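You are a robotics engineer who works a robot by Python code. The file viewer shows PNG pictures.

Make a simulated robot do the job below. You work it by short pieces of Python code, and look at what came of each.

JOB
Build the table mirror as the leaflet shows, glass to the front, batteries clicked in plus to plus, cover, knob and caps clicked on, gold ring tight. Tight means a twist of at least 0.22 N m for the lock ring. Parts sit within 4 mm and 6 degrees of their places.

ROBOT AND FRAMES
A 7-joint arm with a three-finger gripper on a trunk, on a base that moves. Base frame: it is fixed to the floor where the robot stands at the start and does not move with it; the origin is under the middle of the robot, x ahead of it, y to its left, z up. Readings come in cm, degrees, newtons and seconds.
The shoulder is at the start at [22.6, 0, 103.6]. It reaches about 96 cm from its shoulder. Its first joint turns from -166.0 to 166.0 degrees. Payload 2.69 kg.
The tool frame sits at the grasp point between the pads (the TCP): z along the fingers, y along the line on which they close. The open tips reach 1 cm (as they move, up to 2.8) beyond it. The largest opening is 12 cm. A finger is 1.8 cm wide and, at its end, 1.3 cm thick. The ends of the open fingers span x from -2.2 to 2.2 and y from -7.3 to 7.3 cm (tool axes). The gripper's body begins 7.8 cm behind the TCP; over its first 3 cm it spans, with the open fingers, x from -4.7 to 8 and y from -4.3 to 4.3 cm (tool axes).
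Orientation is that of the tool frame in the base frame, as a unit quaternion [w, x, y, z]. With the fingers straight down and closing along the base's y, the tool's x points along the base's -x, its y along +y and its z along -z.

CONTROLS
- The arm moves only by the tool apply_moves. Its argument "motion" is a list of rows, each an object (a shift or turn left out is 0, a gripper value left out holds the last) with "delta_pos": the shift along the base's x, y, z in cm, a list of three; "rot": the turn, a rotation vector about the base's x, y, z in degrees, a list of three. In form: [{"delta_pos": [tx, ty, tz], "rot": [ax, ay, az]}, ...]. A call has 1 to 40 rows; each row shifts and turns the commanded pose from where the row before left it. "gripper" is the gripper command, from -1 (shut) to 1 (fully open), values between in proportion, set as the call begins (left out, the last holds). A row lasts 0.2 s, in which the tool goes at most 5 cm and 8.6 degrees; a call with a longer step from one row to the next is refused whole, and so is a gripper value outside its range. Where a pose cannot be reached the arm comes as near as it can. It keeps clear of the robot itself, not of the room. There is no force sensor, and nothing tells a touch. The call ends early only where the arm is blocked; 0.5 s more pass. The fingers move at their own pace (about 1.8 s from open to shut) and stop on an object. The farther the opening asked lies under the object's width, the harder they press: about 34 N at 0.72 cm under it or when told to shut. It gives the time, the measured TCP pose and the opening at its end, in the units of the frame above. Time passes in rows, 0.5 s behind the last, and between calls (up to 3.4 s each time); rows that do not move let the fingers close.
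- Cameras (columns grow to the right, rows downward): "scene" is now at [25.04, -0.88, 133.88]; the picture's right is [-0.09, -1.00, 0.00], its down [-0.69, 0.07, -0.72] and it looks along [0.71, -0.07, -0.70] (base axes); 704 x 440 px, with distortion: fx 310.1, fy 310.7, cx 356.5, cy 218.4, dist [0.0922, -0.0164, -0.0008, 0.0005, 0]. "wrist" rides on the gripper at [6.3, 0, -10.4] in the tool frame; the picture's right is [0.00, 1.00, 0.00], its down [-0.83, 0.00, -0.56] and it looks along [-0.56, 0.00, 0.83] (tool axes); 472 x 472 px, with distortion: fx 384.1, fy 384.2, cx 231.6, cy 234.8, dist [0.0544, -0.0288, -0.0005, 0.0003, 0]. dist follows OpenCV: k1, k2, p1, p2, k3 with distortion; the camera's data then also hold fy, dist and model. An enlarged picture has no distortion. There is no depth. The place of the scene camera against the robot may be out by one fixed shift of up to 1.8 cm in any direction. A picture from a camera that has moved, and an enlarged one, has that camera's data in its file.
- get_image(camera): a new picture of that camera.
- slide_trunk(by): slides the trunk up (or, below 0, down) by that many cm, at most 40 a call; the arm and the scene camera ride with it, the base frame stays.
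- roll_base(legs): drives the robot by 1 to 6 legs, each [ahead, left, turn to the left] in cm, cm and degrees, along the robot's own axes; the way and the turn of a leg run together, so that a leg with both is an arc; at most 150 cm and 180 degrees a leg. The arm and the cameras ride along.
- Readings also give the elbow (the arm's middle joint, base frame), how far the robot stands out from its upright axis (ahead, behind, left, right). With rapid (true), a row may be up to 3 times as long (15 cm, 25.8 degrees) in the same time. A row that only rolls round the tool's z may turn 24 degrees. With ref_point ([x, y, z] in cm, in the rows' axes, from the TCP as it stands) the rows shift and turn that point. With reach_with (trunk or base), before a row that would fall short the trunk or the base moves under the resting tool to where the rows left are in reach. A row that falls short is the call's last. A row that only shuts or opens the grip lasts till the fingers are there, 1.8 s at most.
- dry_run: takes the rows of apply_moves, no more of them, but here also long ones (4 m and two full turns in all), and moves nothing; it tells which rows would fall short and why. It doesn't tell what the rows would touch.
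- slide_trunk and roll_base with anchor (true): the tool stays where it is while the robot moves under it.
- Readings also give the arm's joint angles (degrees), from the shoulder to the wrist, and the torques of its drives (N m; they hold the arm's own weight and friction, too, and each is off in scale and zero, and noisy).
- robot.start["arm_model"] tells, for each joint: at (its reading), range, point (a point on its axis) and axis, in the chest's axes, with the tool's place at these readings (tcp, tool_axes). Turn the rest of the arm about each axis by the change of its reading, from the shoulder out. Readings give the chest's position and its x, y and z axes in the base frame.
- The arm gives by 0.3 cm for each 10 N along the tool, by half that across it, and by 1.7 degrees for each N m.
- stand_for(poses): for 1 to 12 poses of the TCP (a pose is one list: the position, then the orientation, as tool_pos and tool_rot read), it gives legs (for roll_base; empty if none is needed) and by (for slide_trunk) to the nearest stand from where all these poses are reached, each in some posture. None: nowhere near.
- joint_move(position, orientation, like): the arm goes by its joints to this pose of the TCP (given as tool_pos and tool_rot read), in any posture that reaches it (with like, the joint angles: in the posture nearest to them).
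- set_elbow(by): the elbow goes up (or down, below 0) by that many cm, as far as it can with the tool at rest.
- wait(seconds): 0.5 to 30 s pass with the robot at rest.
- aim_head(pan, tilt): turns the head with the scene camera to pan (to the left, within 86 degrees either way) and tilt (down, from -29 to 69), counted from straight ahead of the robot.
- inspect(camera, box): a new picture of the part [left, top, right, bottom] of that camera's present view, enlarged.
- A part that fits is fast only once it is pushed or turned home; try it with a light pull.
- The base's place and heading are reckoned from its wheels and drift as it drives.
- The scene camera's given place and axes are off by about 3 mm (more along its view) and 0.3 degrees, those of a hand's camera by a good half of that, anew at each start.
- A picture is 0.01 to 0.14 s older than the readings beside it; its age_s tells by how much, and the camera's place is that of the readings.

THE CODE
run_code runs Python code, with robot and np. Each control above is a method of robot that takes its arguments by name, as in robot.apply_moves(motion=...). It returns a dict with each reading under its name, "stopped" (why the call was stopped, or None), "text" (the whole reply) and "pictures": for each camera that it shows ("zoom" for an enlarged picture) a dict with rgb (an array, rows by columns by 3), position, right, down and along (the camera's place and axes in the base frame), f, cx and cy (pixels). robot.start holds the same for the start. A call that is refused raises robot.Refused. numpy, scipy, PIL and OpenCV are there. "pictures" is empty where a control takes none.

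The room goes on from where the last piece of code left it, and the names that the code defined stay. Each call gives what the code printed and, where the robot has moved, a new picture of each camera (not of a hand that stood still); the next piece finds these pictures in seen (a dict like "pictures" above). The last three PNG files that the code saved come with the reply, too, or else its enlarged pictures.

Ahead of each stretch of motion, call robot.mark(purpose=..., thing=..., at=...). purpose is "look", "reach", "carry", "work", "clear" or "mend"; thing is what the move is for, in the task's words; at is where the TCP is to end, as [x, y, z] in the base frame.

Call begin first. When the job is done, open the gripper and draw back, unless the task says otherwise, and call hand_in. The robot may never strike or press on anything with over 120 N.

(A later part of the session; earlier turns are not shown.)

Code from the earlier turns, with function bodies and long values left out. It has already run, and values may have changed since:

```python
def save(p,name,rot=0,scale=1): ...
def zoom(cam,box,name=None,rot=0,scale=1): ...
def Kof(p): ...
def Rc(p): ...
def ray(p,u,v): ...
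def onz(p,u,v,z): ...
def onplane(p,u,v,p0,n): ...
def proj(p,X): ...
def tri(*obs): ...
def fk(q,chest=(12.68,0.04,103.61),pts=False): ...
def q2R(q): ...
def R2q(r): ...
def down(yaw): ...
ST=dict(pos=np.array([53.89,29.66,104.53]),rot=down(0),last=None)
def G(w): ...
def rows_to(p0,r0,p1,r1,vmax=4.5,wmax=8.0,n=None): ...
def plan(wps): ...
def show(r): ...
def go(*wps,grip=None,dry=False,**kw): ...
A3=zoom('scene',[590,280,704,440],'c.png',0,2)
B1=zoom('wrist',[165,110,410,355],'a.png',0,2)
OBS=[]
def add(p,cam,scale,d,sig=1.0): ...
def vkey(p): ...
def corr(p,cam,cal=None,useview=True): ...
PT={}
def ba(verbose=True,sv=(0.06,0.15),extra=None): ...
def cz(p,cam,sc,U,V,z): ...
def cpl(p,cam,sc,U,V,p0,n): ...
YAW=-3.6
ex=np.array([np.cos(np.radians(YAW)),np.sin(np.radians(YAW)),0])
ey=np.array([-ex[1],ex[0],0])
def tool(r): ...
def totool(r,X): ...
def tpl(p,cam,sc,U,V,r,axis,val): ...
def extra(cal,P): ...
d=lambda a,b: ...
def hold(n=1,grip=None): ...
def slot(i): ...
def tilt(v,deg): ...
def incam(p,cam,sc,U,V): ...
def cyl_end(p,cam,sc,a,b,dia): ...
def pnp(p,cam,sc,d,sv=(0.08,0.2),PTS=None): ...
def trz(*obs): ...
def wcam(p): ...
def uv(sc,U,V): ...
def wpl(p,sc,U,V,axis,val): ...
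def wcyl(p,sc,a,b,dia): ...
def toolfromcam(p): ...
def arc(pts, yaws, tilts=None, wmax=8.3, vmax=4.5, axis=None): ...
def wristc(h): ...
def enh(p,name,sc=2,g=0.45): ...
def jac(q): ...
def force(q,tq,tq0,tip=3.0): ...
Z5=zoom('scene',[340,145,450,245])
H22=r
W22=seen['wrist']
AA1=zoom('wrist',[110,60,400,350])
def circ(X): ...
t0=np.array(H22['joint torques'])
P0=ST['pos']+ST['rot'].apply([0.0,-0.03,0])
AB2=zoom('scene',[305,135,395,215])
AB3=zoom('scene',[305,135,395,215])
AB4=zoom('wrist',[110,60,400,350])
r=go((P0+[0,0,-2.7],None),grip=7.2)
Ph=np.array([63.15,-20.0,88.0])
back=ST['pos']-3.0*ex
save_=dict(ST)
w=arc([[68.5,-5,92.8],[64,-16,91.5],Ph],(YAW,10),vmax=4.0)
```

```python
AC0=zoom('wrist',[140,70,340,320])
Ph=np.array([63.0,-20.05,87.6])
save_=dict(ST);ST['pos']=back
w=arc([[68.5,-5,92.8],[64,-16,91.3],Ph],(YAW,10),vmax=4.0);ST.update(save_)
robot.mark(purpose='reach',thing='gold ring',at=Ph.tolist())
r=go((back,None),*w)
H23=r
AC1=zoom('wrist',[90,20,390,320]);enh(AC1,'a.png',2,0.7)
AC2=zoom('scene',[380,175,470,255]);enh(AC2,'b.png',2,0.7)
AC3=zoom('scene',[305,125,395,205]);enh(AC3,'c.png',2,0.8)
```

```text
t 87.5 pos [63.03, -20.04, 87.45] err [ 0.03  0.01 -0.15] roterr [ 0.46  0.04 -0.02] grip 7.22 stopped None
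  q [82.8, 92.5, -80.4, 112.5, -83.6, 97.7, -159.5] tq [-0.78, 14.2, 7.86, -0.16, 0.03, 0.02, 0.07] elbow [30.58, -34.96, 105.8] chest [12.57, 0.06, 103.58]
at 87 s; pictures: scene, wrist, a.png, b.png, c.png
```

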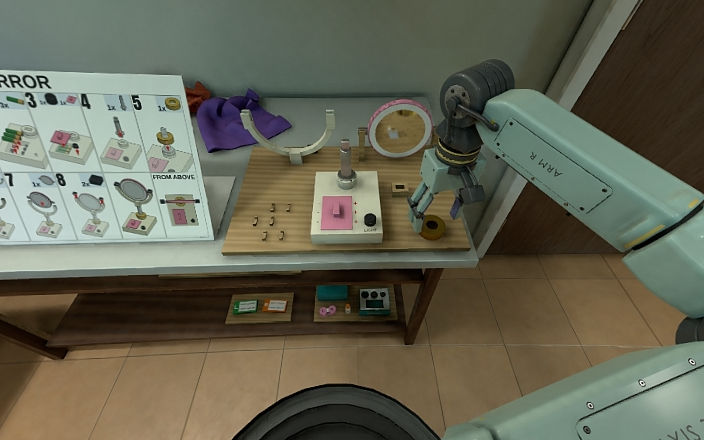

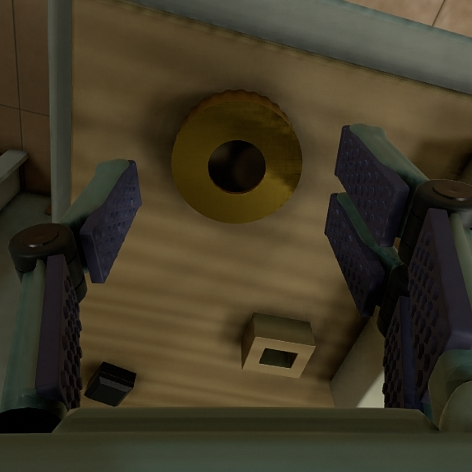

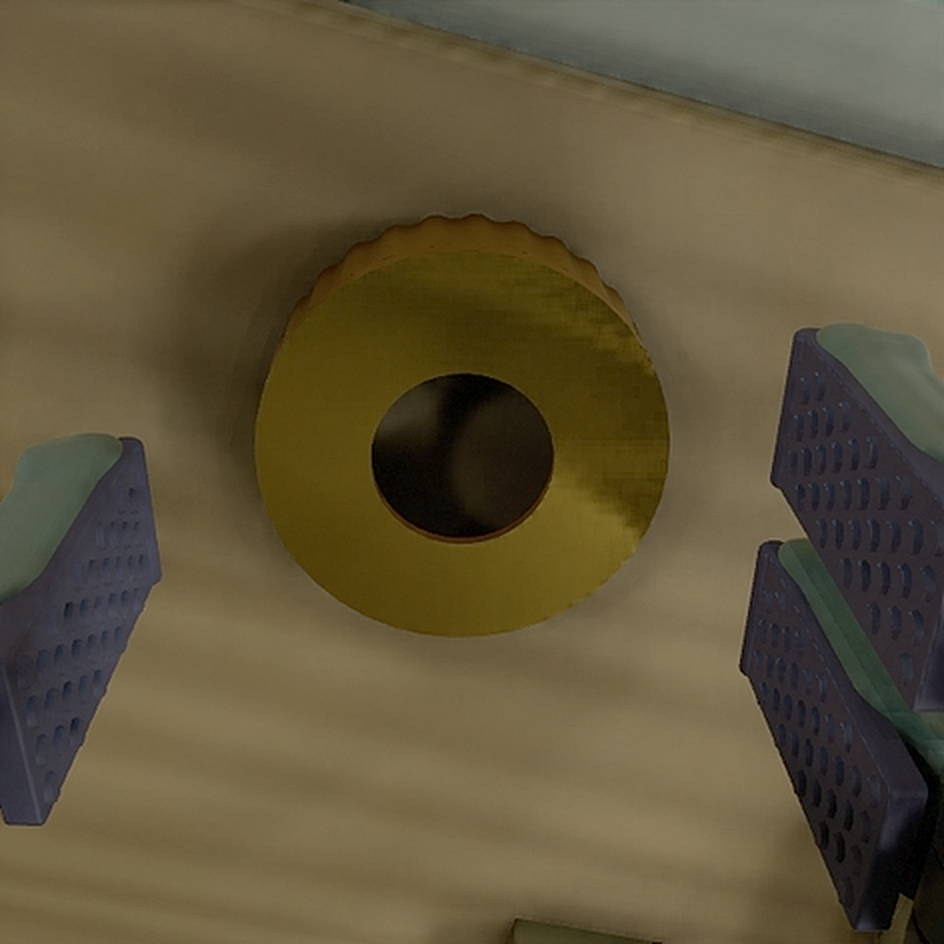

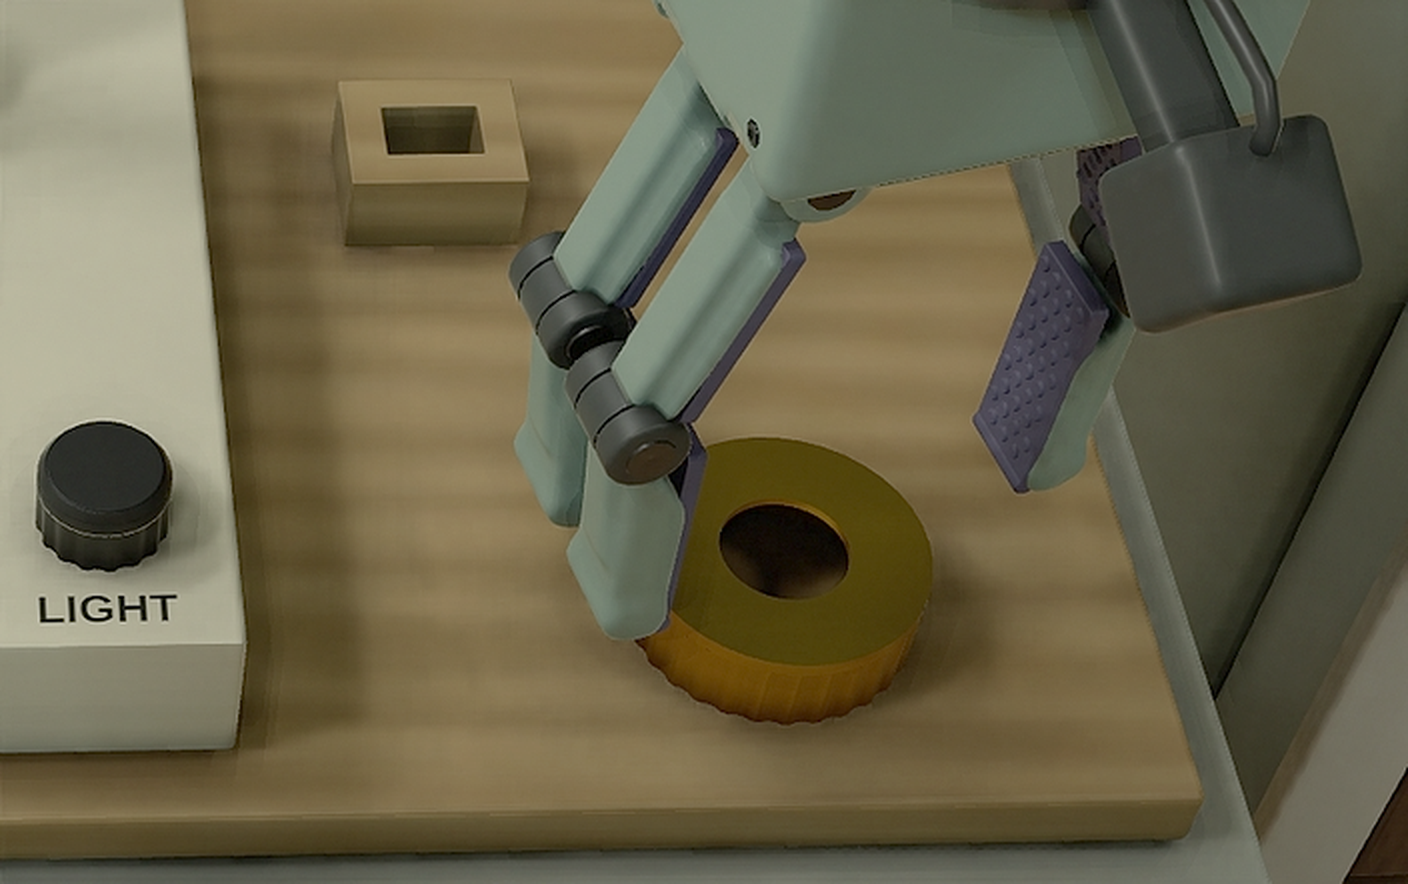

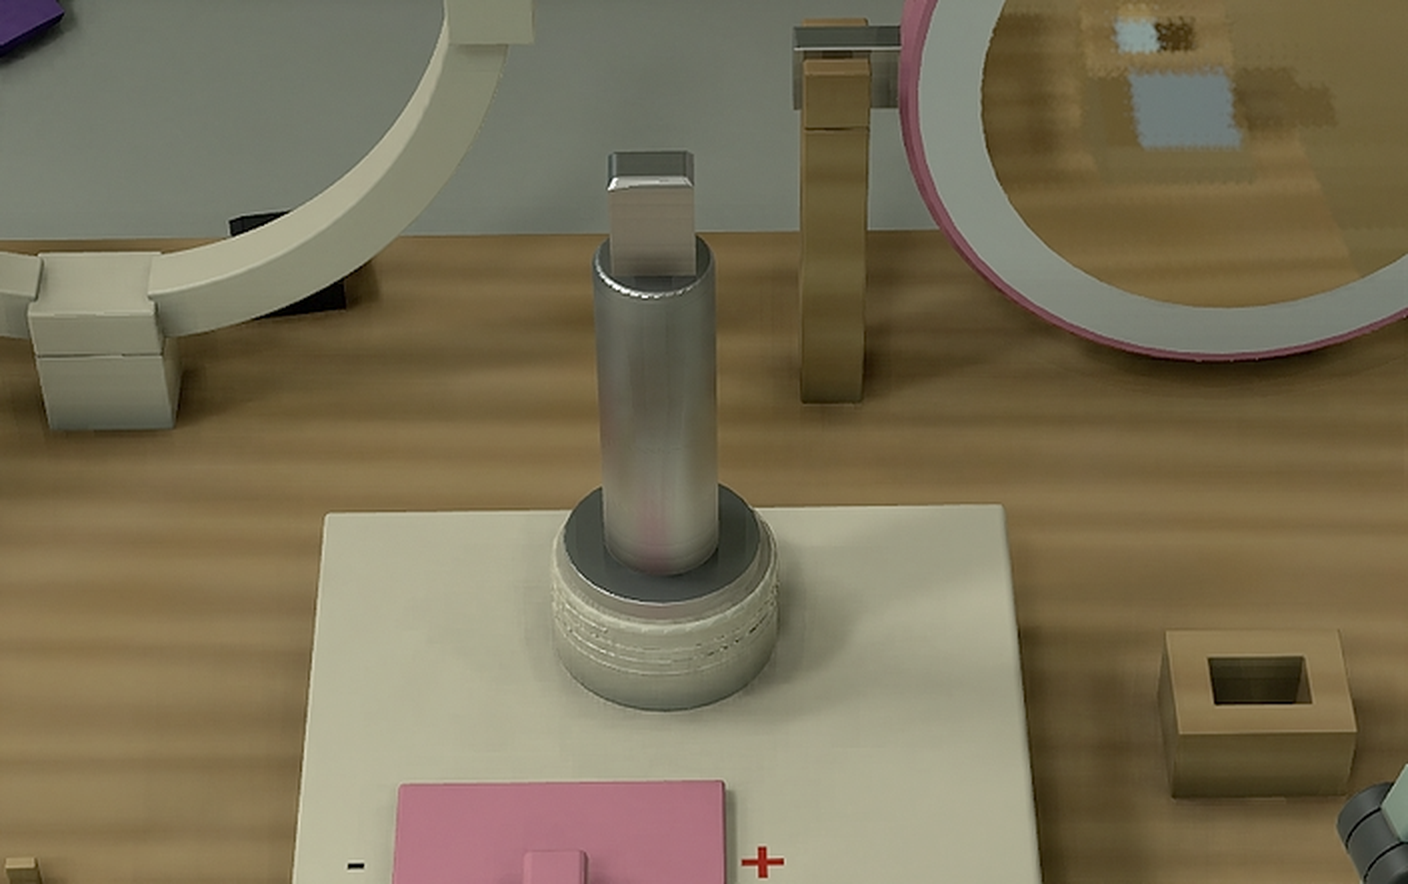

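```python
add(AC1,'w',2,dict(ring=(463,460)),1.0);add(AC2,'s',2,dict(ring=(784,550)),1.0);add(Z5,'s',2,dict(ring=(1033,705)),1.0);add(A3,'s',2,dict(ring=(1054,679)),1.5);add(B1,'w',2,dict(ring=(169,923)),1.5)
add(AC2,'s',2,dict(hoFL=(347,245),hoFR=(517,243),FR=(245,643),Lc=(40,623),Tt=(177,594)))
ba(False,extra=extra)
T,Q=toolfromcam(AC1);rt=Q.inv().apply(PT['ring']-T);print(PT['ring'],rt,T)
for z in (rt[2]-0.1,rt[2],rt[2]+0.1):
    c=circ([wpl(AC1,2,*p,2,z) for p in((255,445),(669,440),(462,636),(462,250),(310,575),(615,575))]);h=circ([wpl(AC1,2,*p,2,z) for p in((372,455),(554,455),(463,373),(463,545))]);print(z,c,h)
print('tips',[wpl(AC1,2,*p,0,x) for p,x in(((141,440),.9),((161,578),-.9),((795,332),2.2),((771,484),.4),((739,666),-2.2))])
c=circ([wpl(AC1,2,*p,2,rt[2]) for p in((372,455),(554,455),(463,373),(463,545))])[0]
P=ST['pos']+ST['rot'].apply([c[0],c[1],rt[2]-1.38]);print(P)
assert np.linalg.norm(P[:2]-Ph[:2])<0.5
robot.mark(purpose='reach',thing='gold ring',at=P.tolist())
r=go((P,None,dict(n=3)),grip=6.2)
r=hold(1,grip=4.8)
AC4=zoom('wrist',[90,40,390,340]);enh(AC4,'a.png',2,0.7)
AC5=zoom('scene',[380,175,470,255]);enh(AC5,'b.png',2,0.7)
```

```text
outlier skFL s [-2.44  0.76]
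  outlier skFR s [0.82 2.41]
  outlier b3plus s [-2.09 -0.24]
  outlier bayFR s [ 1.36 -1.78]
  outlier b1plus w [-4.41  1.71]
  outlier P1 w [-0.61 -1.63]
  outlier Tf s [ 2.22 -0.63]
cost 84.78104898878183 w [-0.16  0.02 -0.25  0.01 -0.07  0.04] s [-0.02 -0.07  0.1  -0.05  0.13 -0.13  0.28 -0.4  -0.04]
[ 62.97 -20.02  83.31] [-0.12  0.04  4.1 ] [ 62.85 -20.12  87.4 ]
3.9951117904225435 (array([-0.09,  0.03]), np.float64(2.664350326756386), np.float64(0.017541567515092726)) (array([-0.1 ,  0.04]), np.float64(1.185742713654323), np.float64(0.010667516315685077))
4.095111790422544 (array([-0.13,  0.04]), np.float64(2.682585425864837), np.float64(0.01766162388265924)) (array([-0.15,  0.04]), np.float64(1.193858063833116), np.float64(0.010740525940321488))
4.195111790422543 (array([-0.18,  0.04]), np.float64(2.7008205249732886), np.float64(0.017781680250225307)) (array([-0.19,  0.04]), np.float64(1.20197341401191), np.float64(0.010813535564958787))
tips [array([ 0.9 , -3.64,  2.37]), array([-0.9 , -3.65,  2.38]), array([2.2 , 3.53, 2.17]), array([0.4 , 3.56, 2.26]), array([-2.2 ,  3.56,  2.4 ])]
[ 63.14 -19.98  84.88]
t 88.6 pos [63.25, -20.0, 84.82] err [ 0.11 -0.02 -0.06] roterr [-0.13  0.22 -0.02] grip 6.19 stopped None
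  q [82.5, 91.0, -83.5, 113.1, -86.7, 95.9, -159.1] tq [0.21, 13.91, 8.23, 0.27, -0.04, -0.17, 0.02] elbow [30.8, -35.2, 104.54] chest [12.57, 0.04, 103.57]
t 89.6 pos [63.24, -20.01, 84.84] err [ 0.1  -0.03 -0.04] roterr [ 0.11  0.01 -0.02] grip 5.31 stopped None
  q [82.6, 90.9, -83.4, 113.0, -86.5, 95.8, -159.3] tq [-0.26, 14.03, 7.89, -0.02, 0.02, -0.14, 0.1] elbow [30.95, -35.09, 104.31] chest [12.57, 0.04, 103.57]
at 90 s; pictures: scene, wrist, a.png, b.png
```

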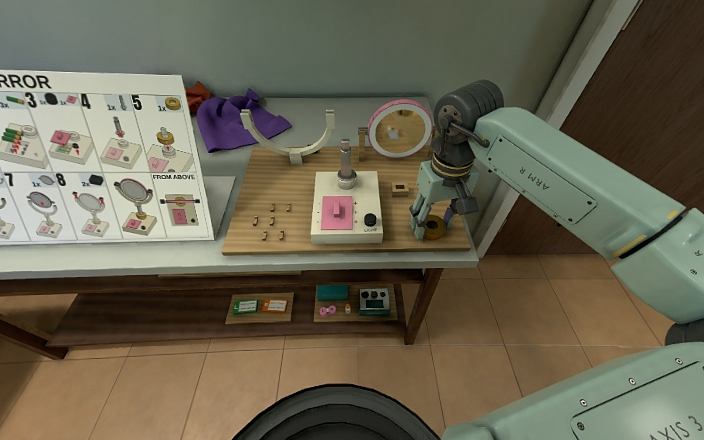

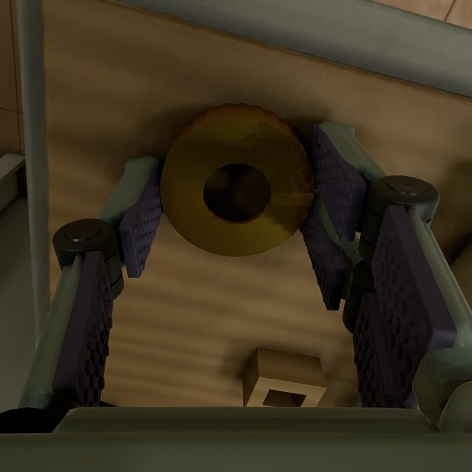

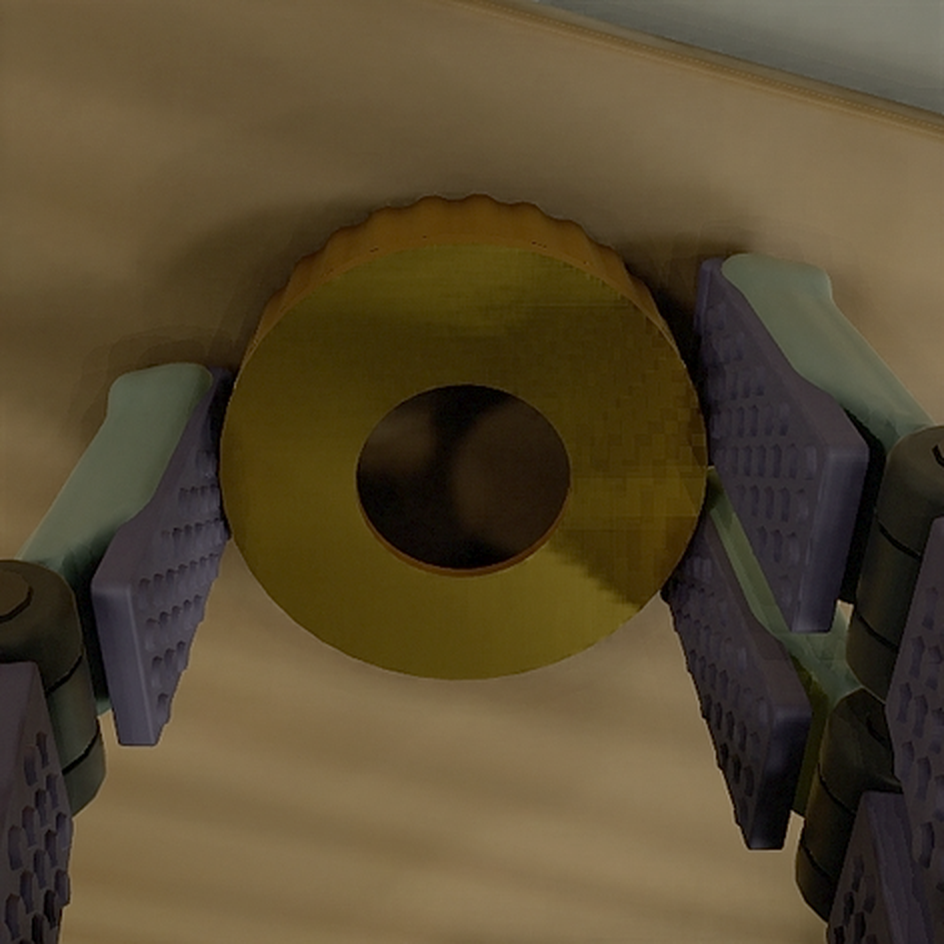

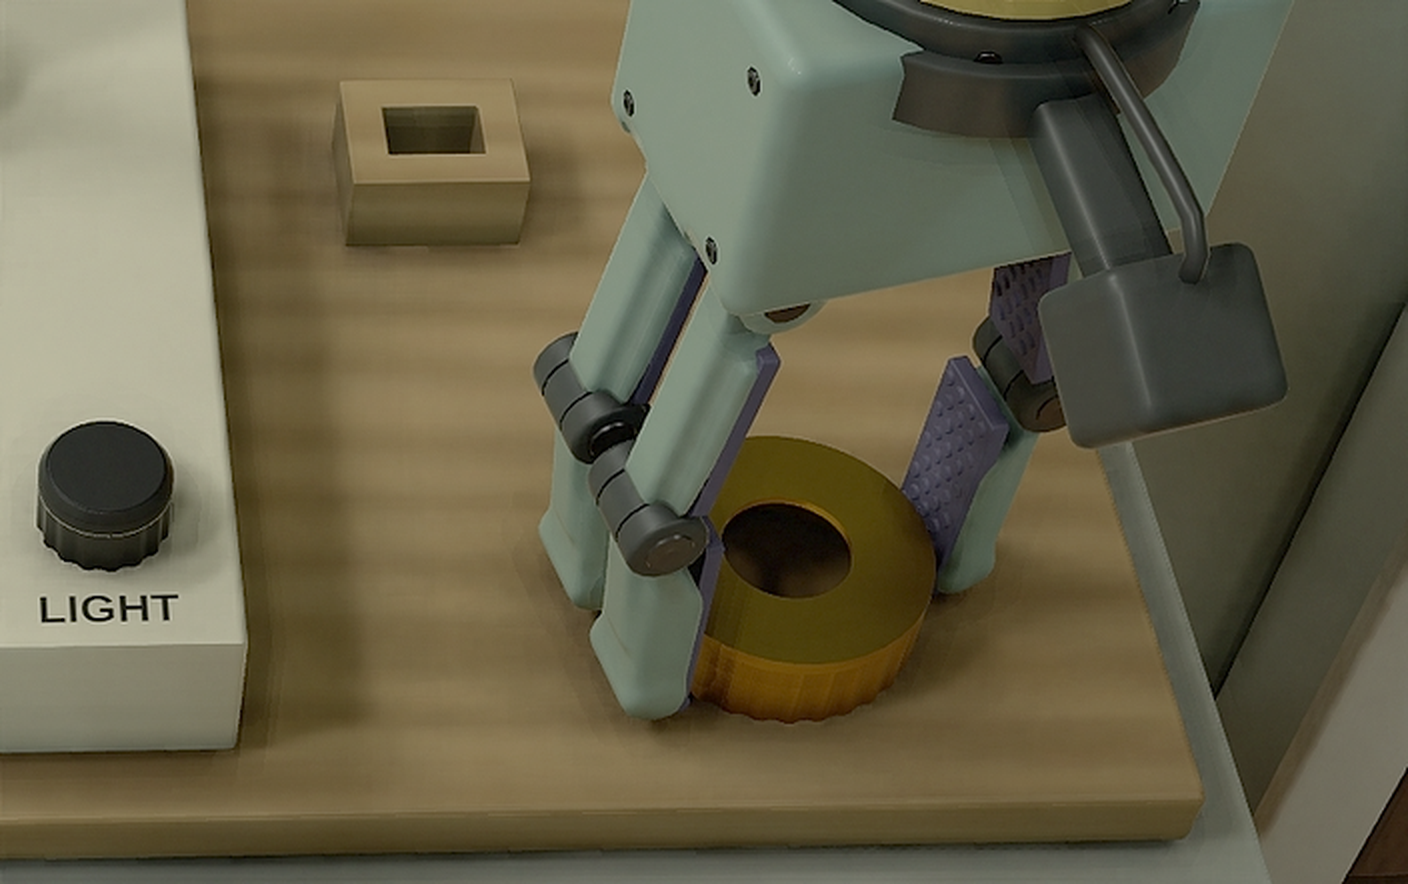

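```python
for z in (1.3,1.4,1.5):
    print(z,circ([wpl(AC4,2,*p,2,z) for p in((220,462),(707,462),(463,679),(463,244),(290,614),(637,614))]),circ([wpl(AC4,2,*p,2,z) for p in((357,480),(570,478),(464,384),(464,576))]))
Qr=down(25)
P=np.array([75.15,-3.42,100.0])
up=ST['pos']+[0,0,3.0];save_=dict(ST);ST['pos']=up
w=arc([[65.5,-16.5,95.5],[70.5,-9.5,100.8],[74.5,-4.2,101.0],P],(10,25),vmax=3.5);ST.update(save_)
go((up,None,dict(n=2)),*w,([75.15,-3.42,89],None),dry=True)
robot.mark(purpose='carry',thing='gold ring',at=P.tolist())
r=go((up,None,dict(n=2)),*w)
H24=r;W24=seen['wrist']
AD1=zoom('wrist',[90,0,390,300]);enh(AD1,'a.png',2,0.7)
AD2=zoom('scene',[295,100,405,200]);enh(AD2,'b.png',2,0.8)
```

```text
1.3 (array([0.09, 0.02]), np.float64(2.6608143606316292), np.float64(0.007564931735830616)) (array([0.1 , 0.02]), np.float64(1.1772287297889803), np.float64(0.007719285023357614))
1.4 (array([0.03, 0.02]), np.float64(2.683144125964554), np.float64(0.007628417243470409)) (array([0.04, 0.02]), np.float64(1.18710812673914), np.float64(0.007784065876039303))
1.5 (array([-0.02,  0.03]), np.float64(2.7054738912974803), np.float64(0.0076919027511110905)) (array([-0.01,  0.02]), np.float64(1.1969875236892995), np.float64(0.00784884672872077))
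every row is in reach
t 92.1 pos [75.33, -3.28, 99.81] err [ 0.18  0.14 -0.19] roterr [-0.25  0.06 -0.04] grip 5.31 stopped None
  q [50.3, 107.5, -78.3, 88.6, -72.5, 101.9, -163.1] tq [0.2, 16.02, 8.08, -2.07, -0.05, -0.12, 0.16] elbow [47.12, -24.18, 115.17] chest [12.64, -0.02, 103.58]
at 92 s; pictures: scene, wrist, a.png, b.png
```

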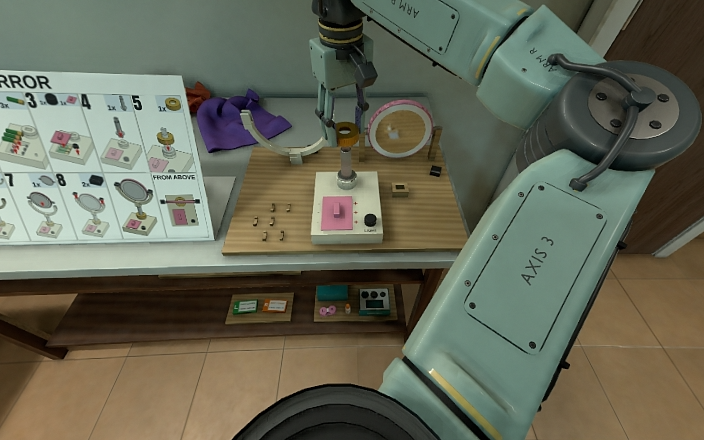

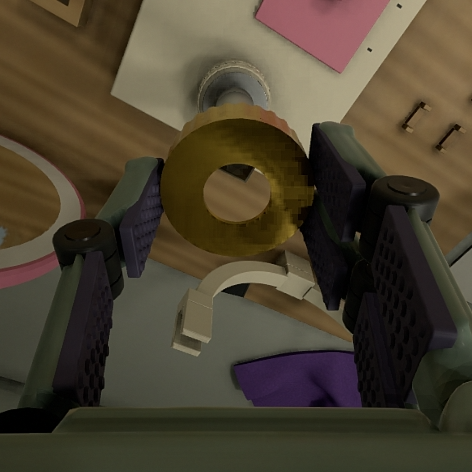

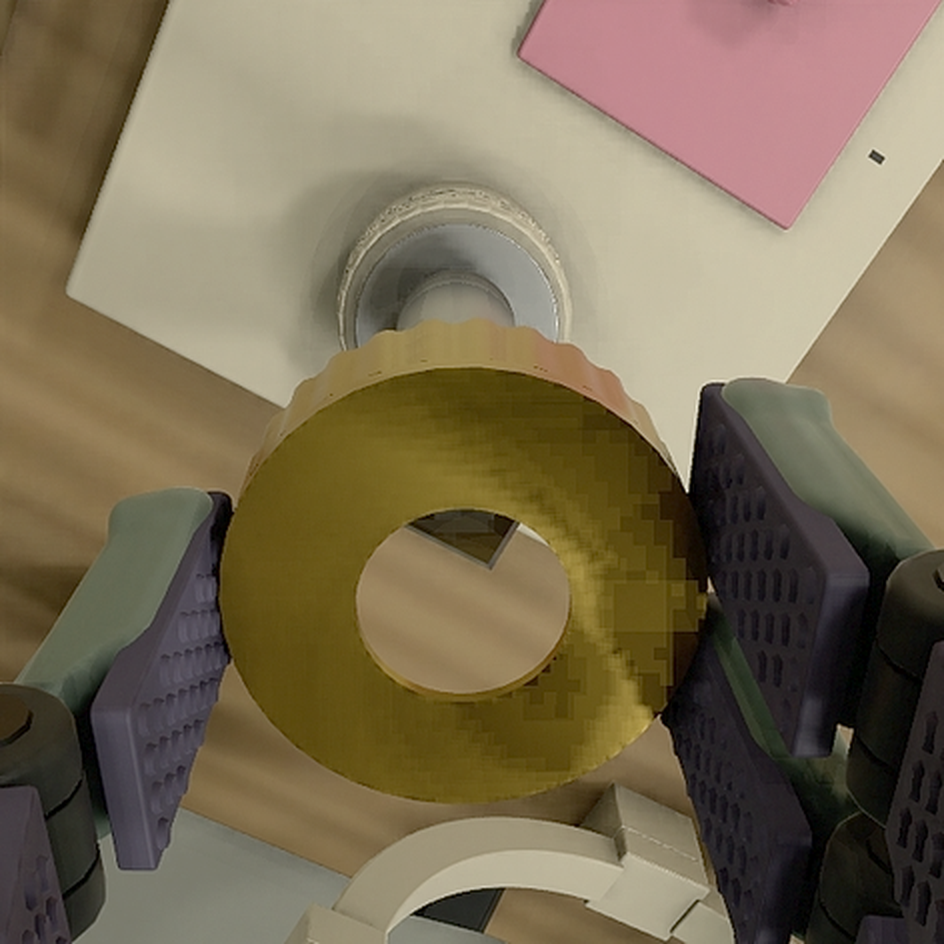

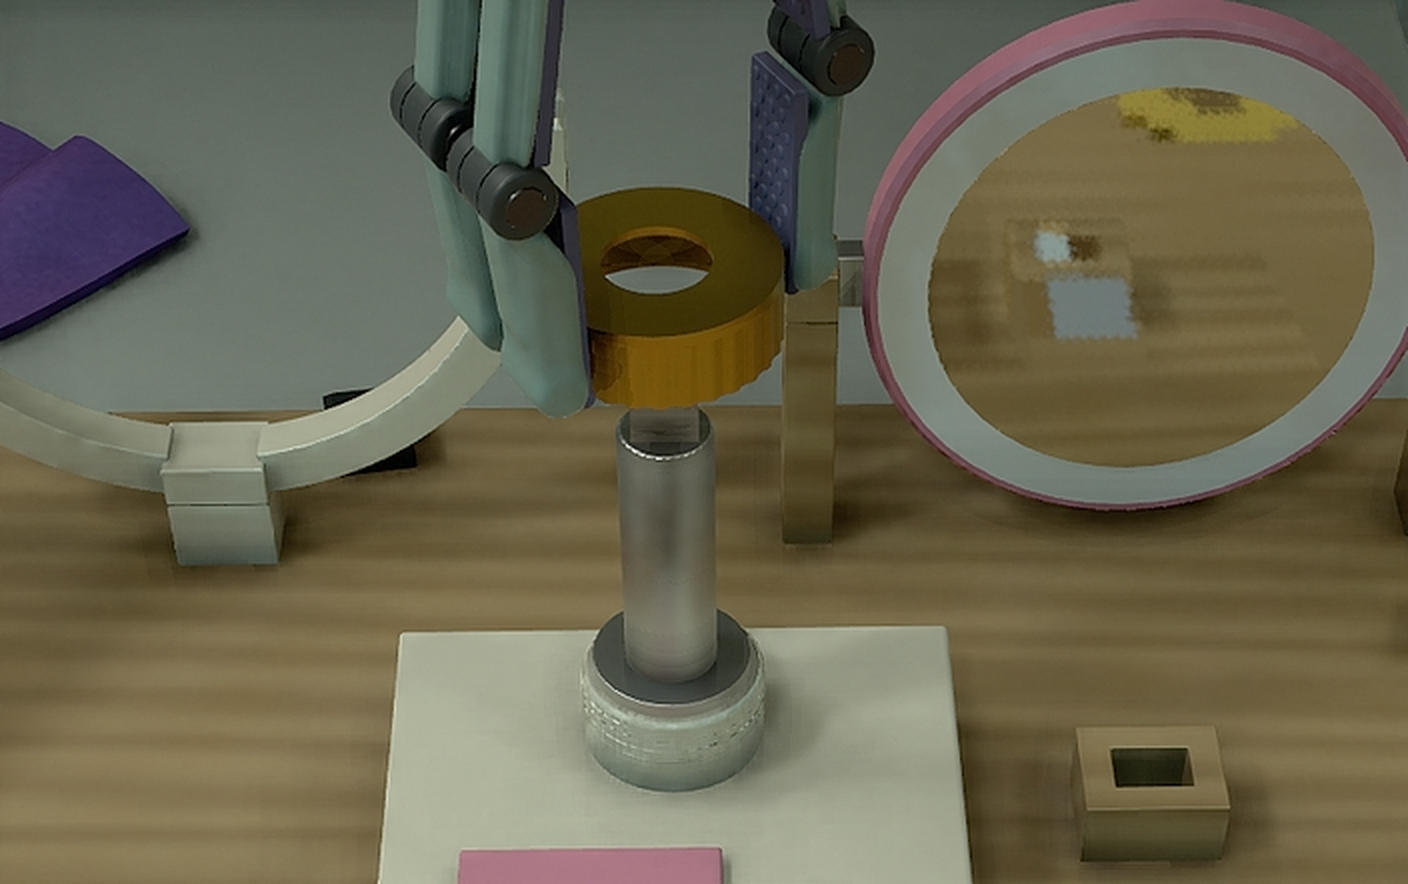

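```python
pnp(AD1,'w',2,dict(BR=(66,294),cBR=(517,57),cBL=(788,230),M3=(876.5,157),hubFR=(617,868),ftFR=(613,783),hubFL=(707,900)))
T,Q=toolfromcam(AD1);print(T,ST['pos'],(Q*ST['rot'].inv()).as_rotvec(degrees=True))
sock=np.mean([PT[k] for k in('skFL','skFR','skBL','skBR')],0);print('socket',sock,Q.inv().apply(sock-T))
zf=T[2]-87.5
fc=circ([wpl(AD1,2,*p,2,zf) for p in((457,223),(400,241),(365,283),(356,335),(515,242),(549,285),(558,330))]);print('flange',fc,T+Q.apply([*fc[0],zf]))
zt=T[2]-96.1
cn=wpl(AD1,2,490,570,2,zt+0.05);cw=T+Q.apply(cn);print('corner',cn,cw,'-> axis',cw-0.56*ex-0.74*ey,Q.inv().apply(cw-0.56*ex-0.74*ey-T))
pnp(AD2,'s',2,dict(BL=(400,633),BR=(946,627),cBL=(459,852),cBR=(721,849),hoFL=(1082,861),hoFR=(1223,859),ftFL=(177,564),ftFR=(278,563)),sv=(0.04,0.08))
a=cpl(AD2,'s',2,616,440,sock,ex);b=cpl(AD2,'s',2,714,438,sock,ex);print('shaft top',(a+b)/2,np.linalg.norm(a-b))
a=cpl(AD2,'s',2,625,650,sock,ex);b=cpl(AD2,'s',2,717,648,sock,ex);print('shaft foot',(a+b)/2,np.linalg.norm(a-b))
a=cpl(AD2,'s',2,601,262,T,ex);b=cpl(AD2,'s',2,712,259,T,ex);print('hole',(a+b)/2,np.linalg.norm(a-b),T+Q.apply([0.04,0.02,1.4]))
print('shaft top front',cpl(AD2,'s',2,665,458,sock-1.05*ex,ex))
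```

```text
pnp [ 0.04  0.04 -0.06 -0.18  0.2   0.34] rms 2.027032474581571
[75.2  -3.28 99.79] [ 75.15  -3.42 100.  ] [-0.4   0.43  0.57]
socket [75.09 -3.44 87.16] [ 0.05 -0.07 12.64]
flange (array([0.08, 0.01]), np.float64(1.8676351081224918), np.float64(0.008018316698314099)) [75.03 -3.38 87.5 ]
corner [-0.62  0.4   3.74] [75.57 -2.68 96.04] -> axis [74.96 -3.38 96.04] [0.23 0.02 3.75]
pnp [ 0.01  0.   -0.01  0.02 -0.   -0.01] rms 0.39313786955662183
shaft top [75.09 -3.43 93.88] 2.1854421467995704
shaft foot [75.09 -3.43 87.64] 2.2096924297253646
hole [75.2  -3.37 98.45] 2.338859199699498 [75.15 -3.28 98.39]
shaft top front [74.04 -3.37 94.18]
at 92 s; pictures: none, as the robot has not moved
```

```python
pnp(AD1,'w',2,dict(BR=(66,294),cBR=(517,57),cBL=(788,230),M3=(876.5,157)))
T,Q=toolfromcam(AD1);print(T,(Q*ST['rot'].inv()).as_rotvec(degrees=True),Q.inv().apply(sock-T),Q.inv().apply(sock+[0,0,7.1]-T))
P0=ST['pos']+ST['rot'].apply([0.11,-0.01,0])
robot.mark(purpose='carry',thing='gold ring',at=(P0+[0,0,-3.6]).tolist())
r=go((P0+[0,0,-1.4],None),(P0+[0,0,-3.6],None,dict(n=4)))
H25=r
AD3=zoom('wrist',[140,90,340,290]);enh(AD3,'a.png',2,0.7)
AD4=zoom('scene',[295,100,405,200]);enh(AD4,'b.png',2,0.8)
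```

```text
pnp [-0.03 -0.03  0.04 -0.04  0.07 -0.  ] rms 0.4840251275764043
[75.18 -3.35 99.91] [-0.25  0.29  0.22] [ 0.04 -0.02 12.76] [ 0.08 -0.04  5.66]
t 93.4 pos [75.19, -3.55, 96.4] err [ 0.14 -0.07  0.  ] roterr [-0.25  0.06 -0.18] grip 5.31 stopped None
  q [51.5, 104.8, -80.3, 91.9, -74.8, 99.1, -162.1] tq [-0.3, 16.05, 7.81, -2.33, -0.02, -0.18, -0.05] elbow [46.97, -25.11, 113.58] chest [12.64, -0.01, 103.58]
at 93 s; pictures: scene, wrist, a.png, b.png
```

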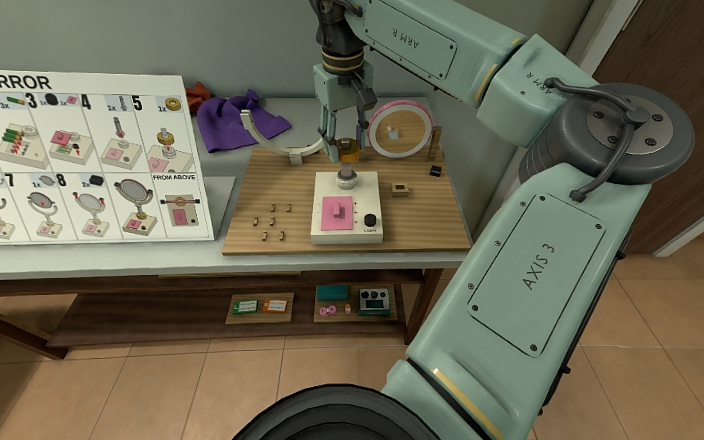

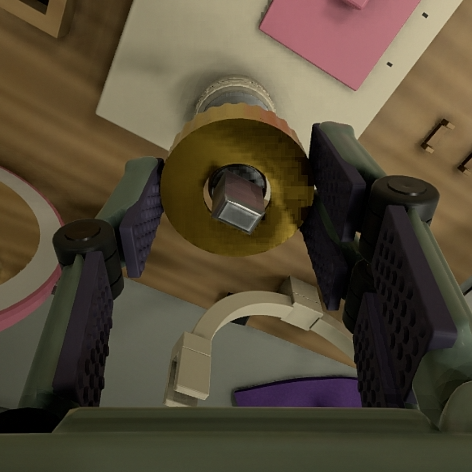

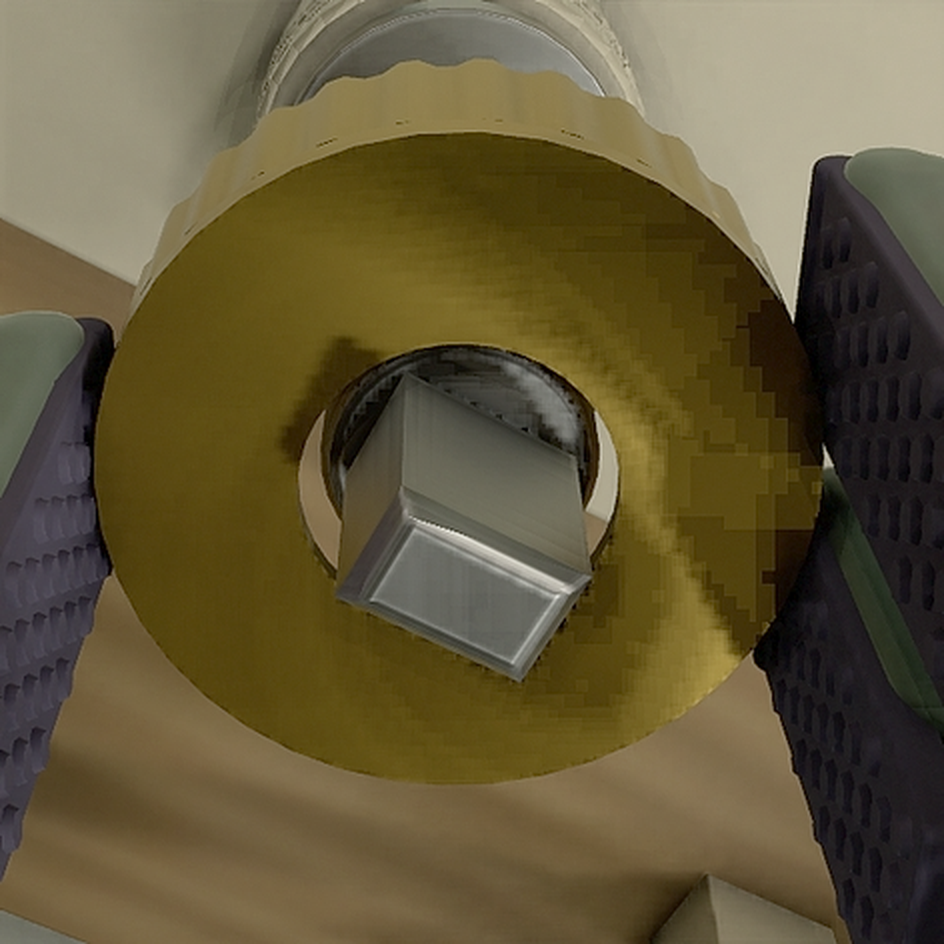

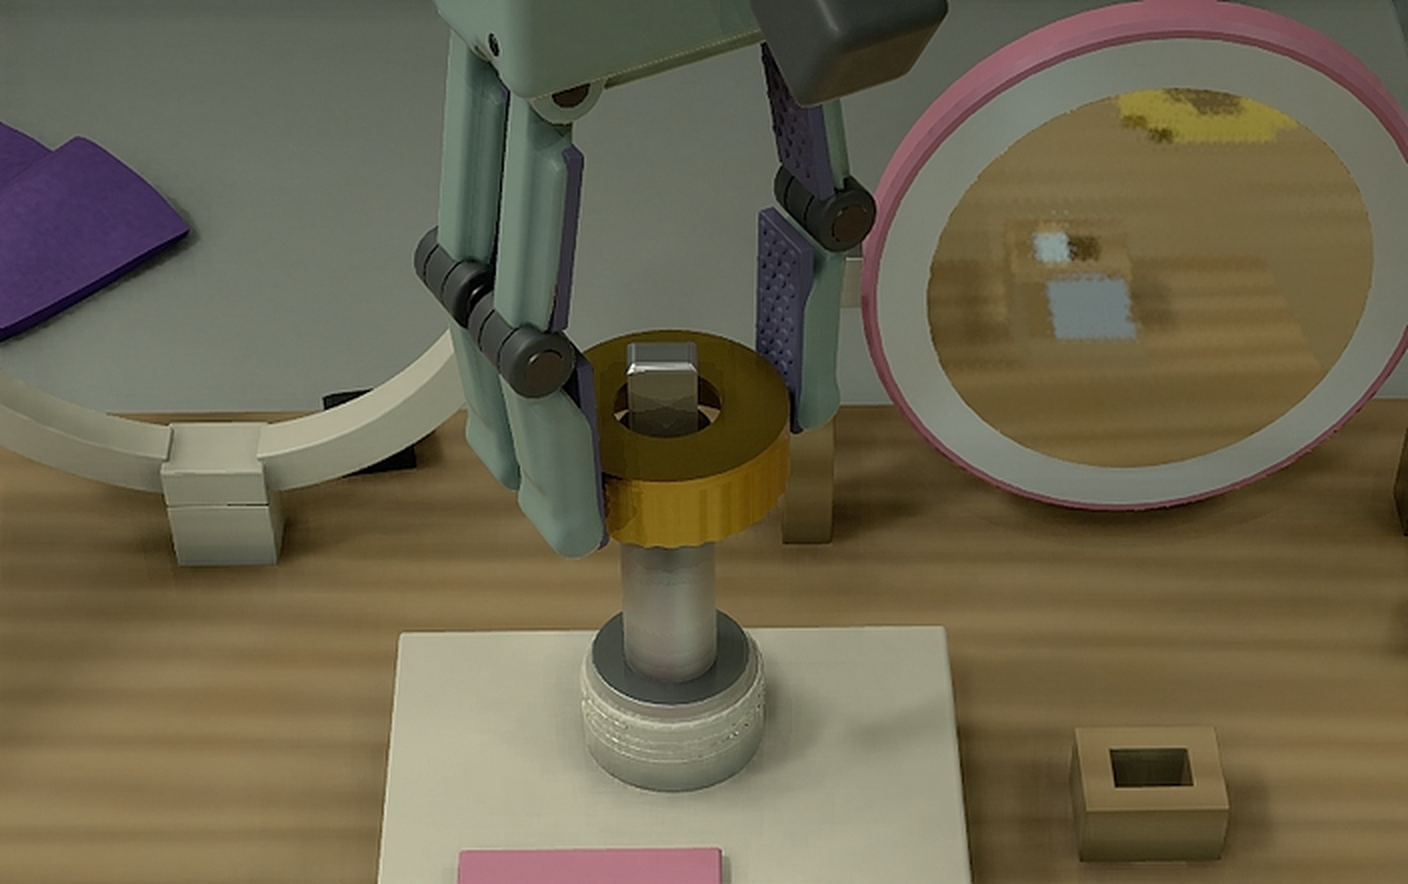

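```python
for z in(0.1,0.2,0.3,0.4):
    X=np.array([wpl(AD3,2,*p,2,z) for p in((403,487),(592,578),(523,683),(335,597))]);print(z,X.mean(0),np.linalg.norm(X[0]-X[1]),np.linalg.norm(X[1]-X[2]))
for z in(1.9,2.0,2.1,2.2):
    X=np.array([wpl(AD3,2,*p,2,z) for p in((405,374),(575,456),(345,470))]);print(z,(X[1]+X[2])/2,np.linalg.norm(X[0]-X[1]),np.linalg.norm(X[0]-X[2]))
print(wcyl(AD3,2,(324,440),(600,440),2.2))
print(circ([wpl(AD3,2,*p,2,1.4) for p in((299,486),(619,482),(459,344),(345,385),(575,385))]))
X=np.array([wpl(AA1,2,*p,2,-3.47) for p in((321,690),(526,693),(519,791),(326,789))]);print('ref',np.linalg.norm(X[0]-X[1]),np.linalg.norm(X[1]-X[2]))
```

```text
0.1 [-0.    0.04  0.1 ] 1.4587481735583732 0.9702881644099131
0.2 [-0.06  0.04  0.2 ] 1.4723609811732339 0.9793427403487247
0.3 [-0.12  0.05  0.3 ] 1.4859737887880946 0.988397316287538
0.4 [-0.18  0.05  0.4 ] 1.4995865964029558 0.9974518922263506
1.9 [0.04 0.03 1.9 ] 1.458054211650116 0.9226869566494748
2.0 [-0.01  0.03  2.  ] 1.469703735940709 0.9300590173233622
2.1 [-0.06  0.04  2.1 ] 1.4813532602313009 0.937431077997248
2.2 [-0.11  0.04  2.2 ] 1.4930027845218934 0.9448031386711354
[-0.09  0.06  2.56]
(array([0.05, 0.02]), np.float64(1.187645554635892), np.float64(0.008882542845283448))
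ref 1.496207482648589 0.9758828378137309
at 93 s; pictures: none, as the robot has not moved
```

```python
t0=np.array(H25['joint torques'])
P0=ST['pos']+ST['rot'].apply([-0.11,0.02,0])
robot.mark(purpose='carry',thing='gold ring',at=(P0+[0,0,-6.2]).tolist())
r=go((P0+[0,0,-0.2],None),(P0+[0,0,-1.2],None,dict(n=3)),(P0+[0,0,-5.2],None,dict(n=4)),(P0+[0,0,-6.2],None,dict(n=3)))
H26=r
print(force(r['joint angles'],r['joint torques'],t0,2))
AD5=zoom('wrist',[90,30,390,330]);enh(AD5,'a.png',2,0.7)
AD6=zoom('scene',[305,130,395,205]);enh(AD6,'b.png',2,0.8)
```

```text
t 95.9 pos [75.36, -3.46, 90.14] err [ 0.21 -0.05 -0.06] roterr [-0.25  0.06 -0.04] grip 5.31 stopped None
  q [52.1, 100.2, -84.7, 95.2, -79.4, 94.4, -161.0] tq [-0.06, 16.24, 8.44, -0.89, 0.01, -0.21, 0.02] elbow [47.29, -25.99, 110.27] chest [12.65, -0.01, 103.58]
[ 0.12 -0.21 -0.82]
at 96 s; pictures: scene, wrist, a.png, b.png
```

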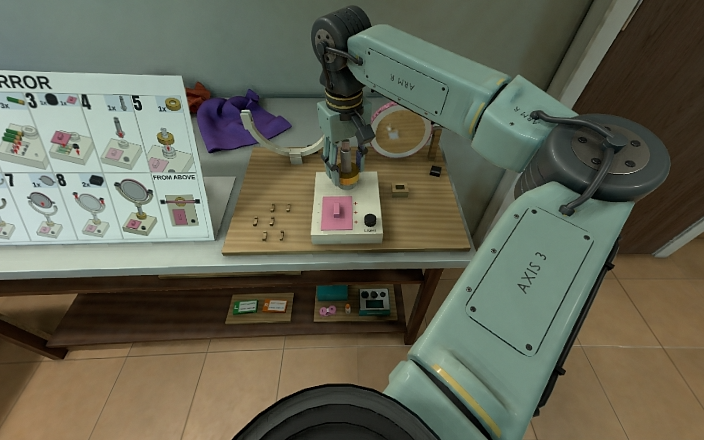

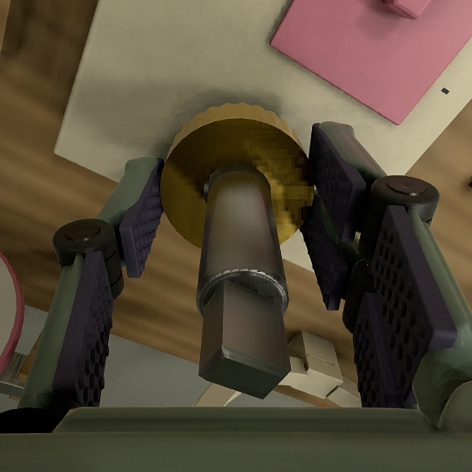

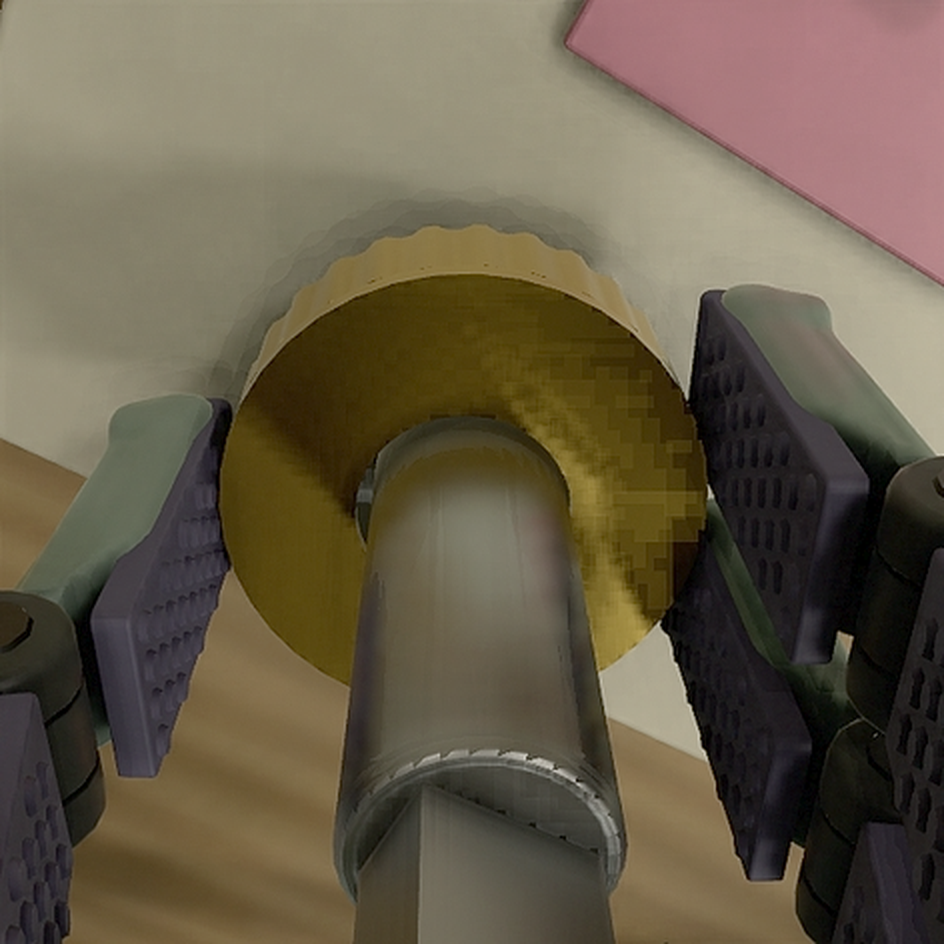

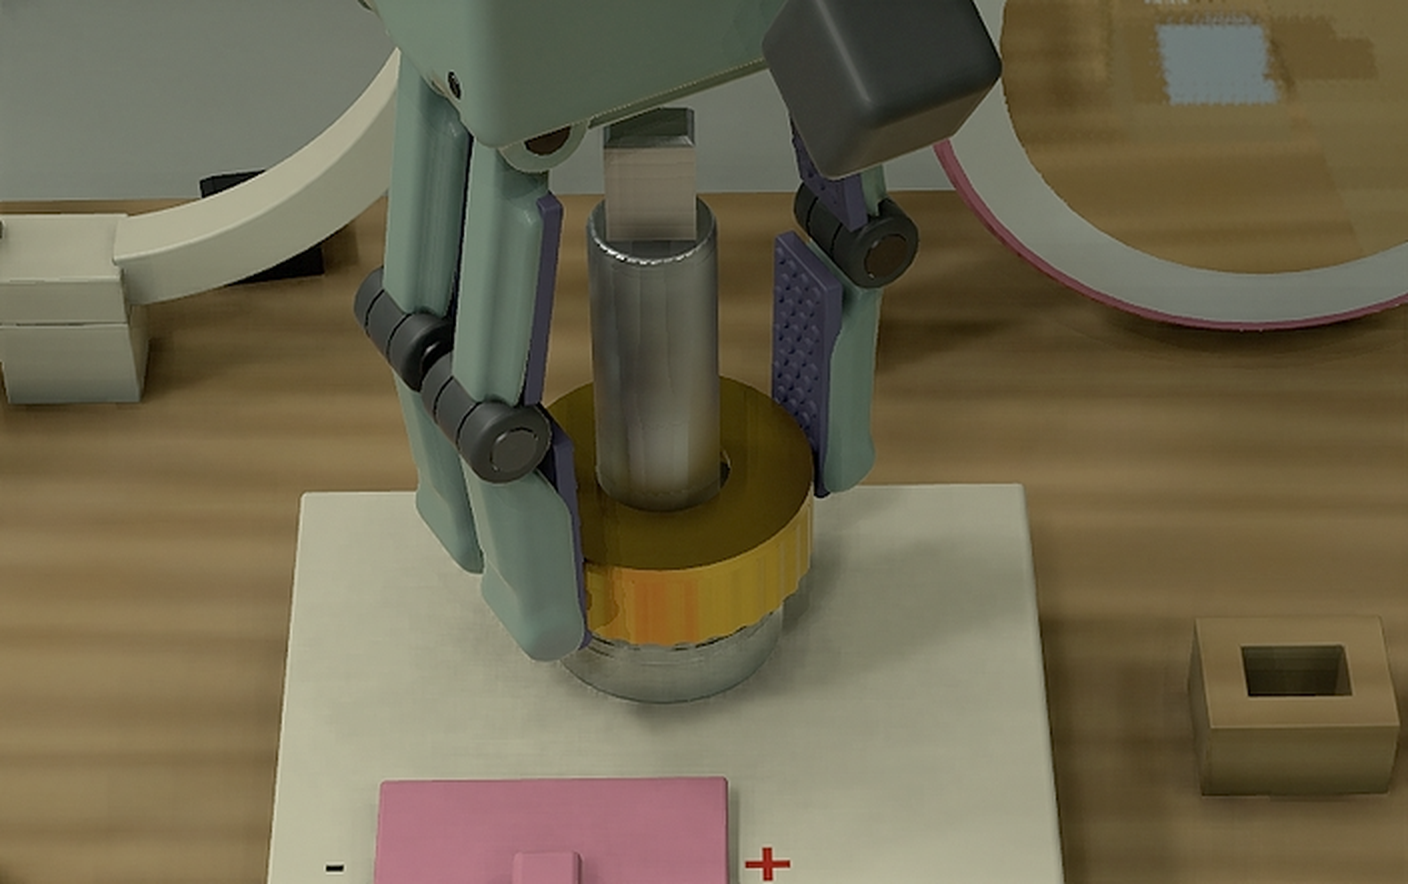

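```python
AD7=zoom('wrist',[320,20,472,172]);AD8=zoom('wrist',[20,80,170,230])
save(AD7,'a.png',0,2);save(AD8,'b.png',0,2)
print(wcyl(AD5,2,(374,500),(570,498),2.2),wcyl(AD5,2,(333,850),(628,850),2.2))
for z in (1.4,): print(circ([wpl(AD5,2,*p,2,z) for p in((374,500),(570,498),(470,420),(400,443),(540,441))]))
```

```text
[0.1  0.12 1.7 ] [-0.    0.09 -3.87]
(array([0.11, 0.11]), np.float64(1.0897575104031387), np.float64(0.023881907082531573))
at 96 s; pictures: a.png, b.png
```

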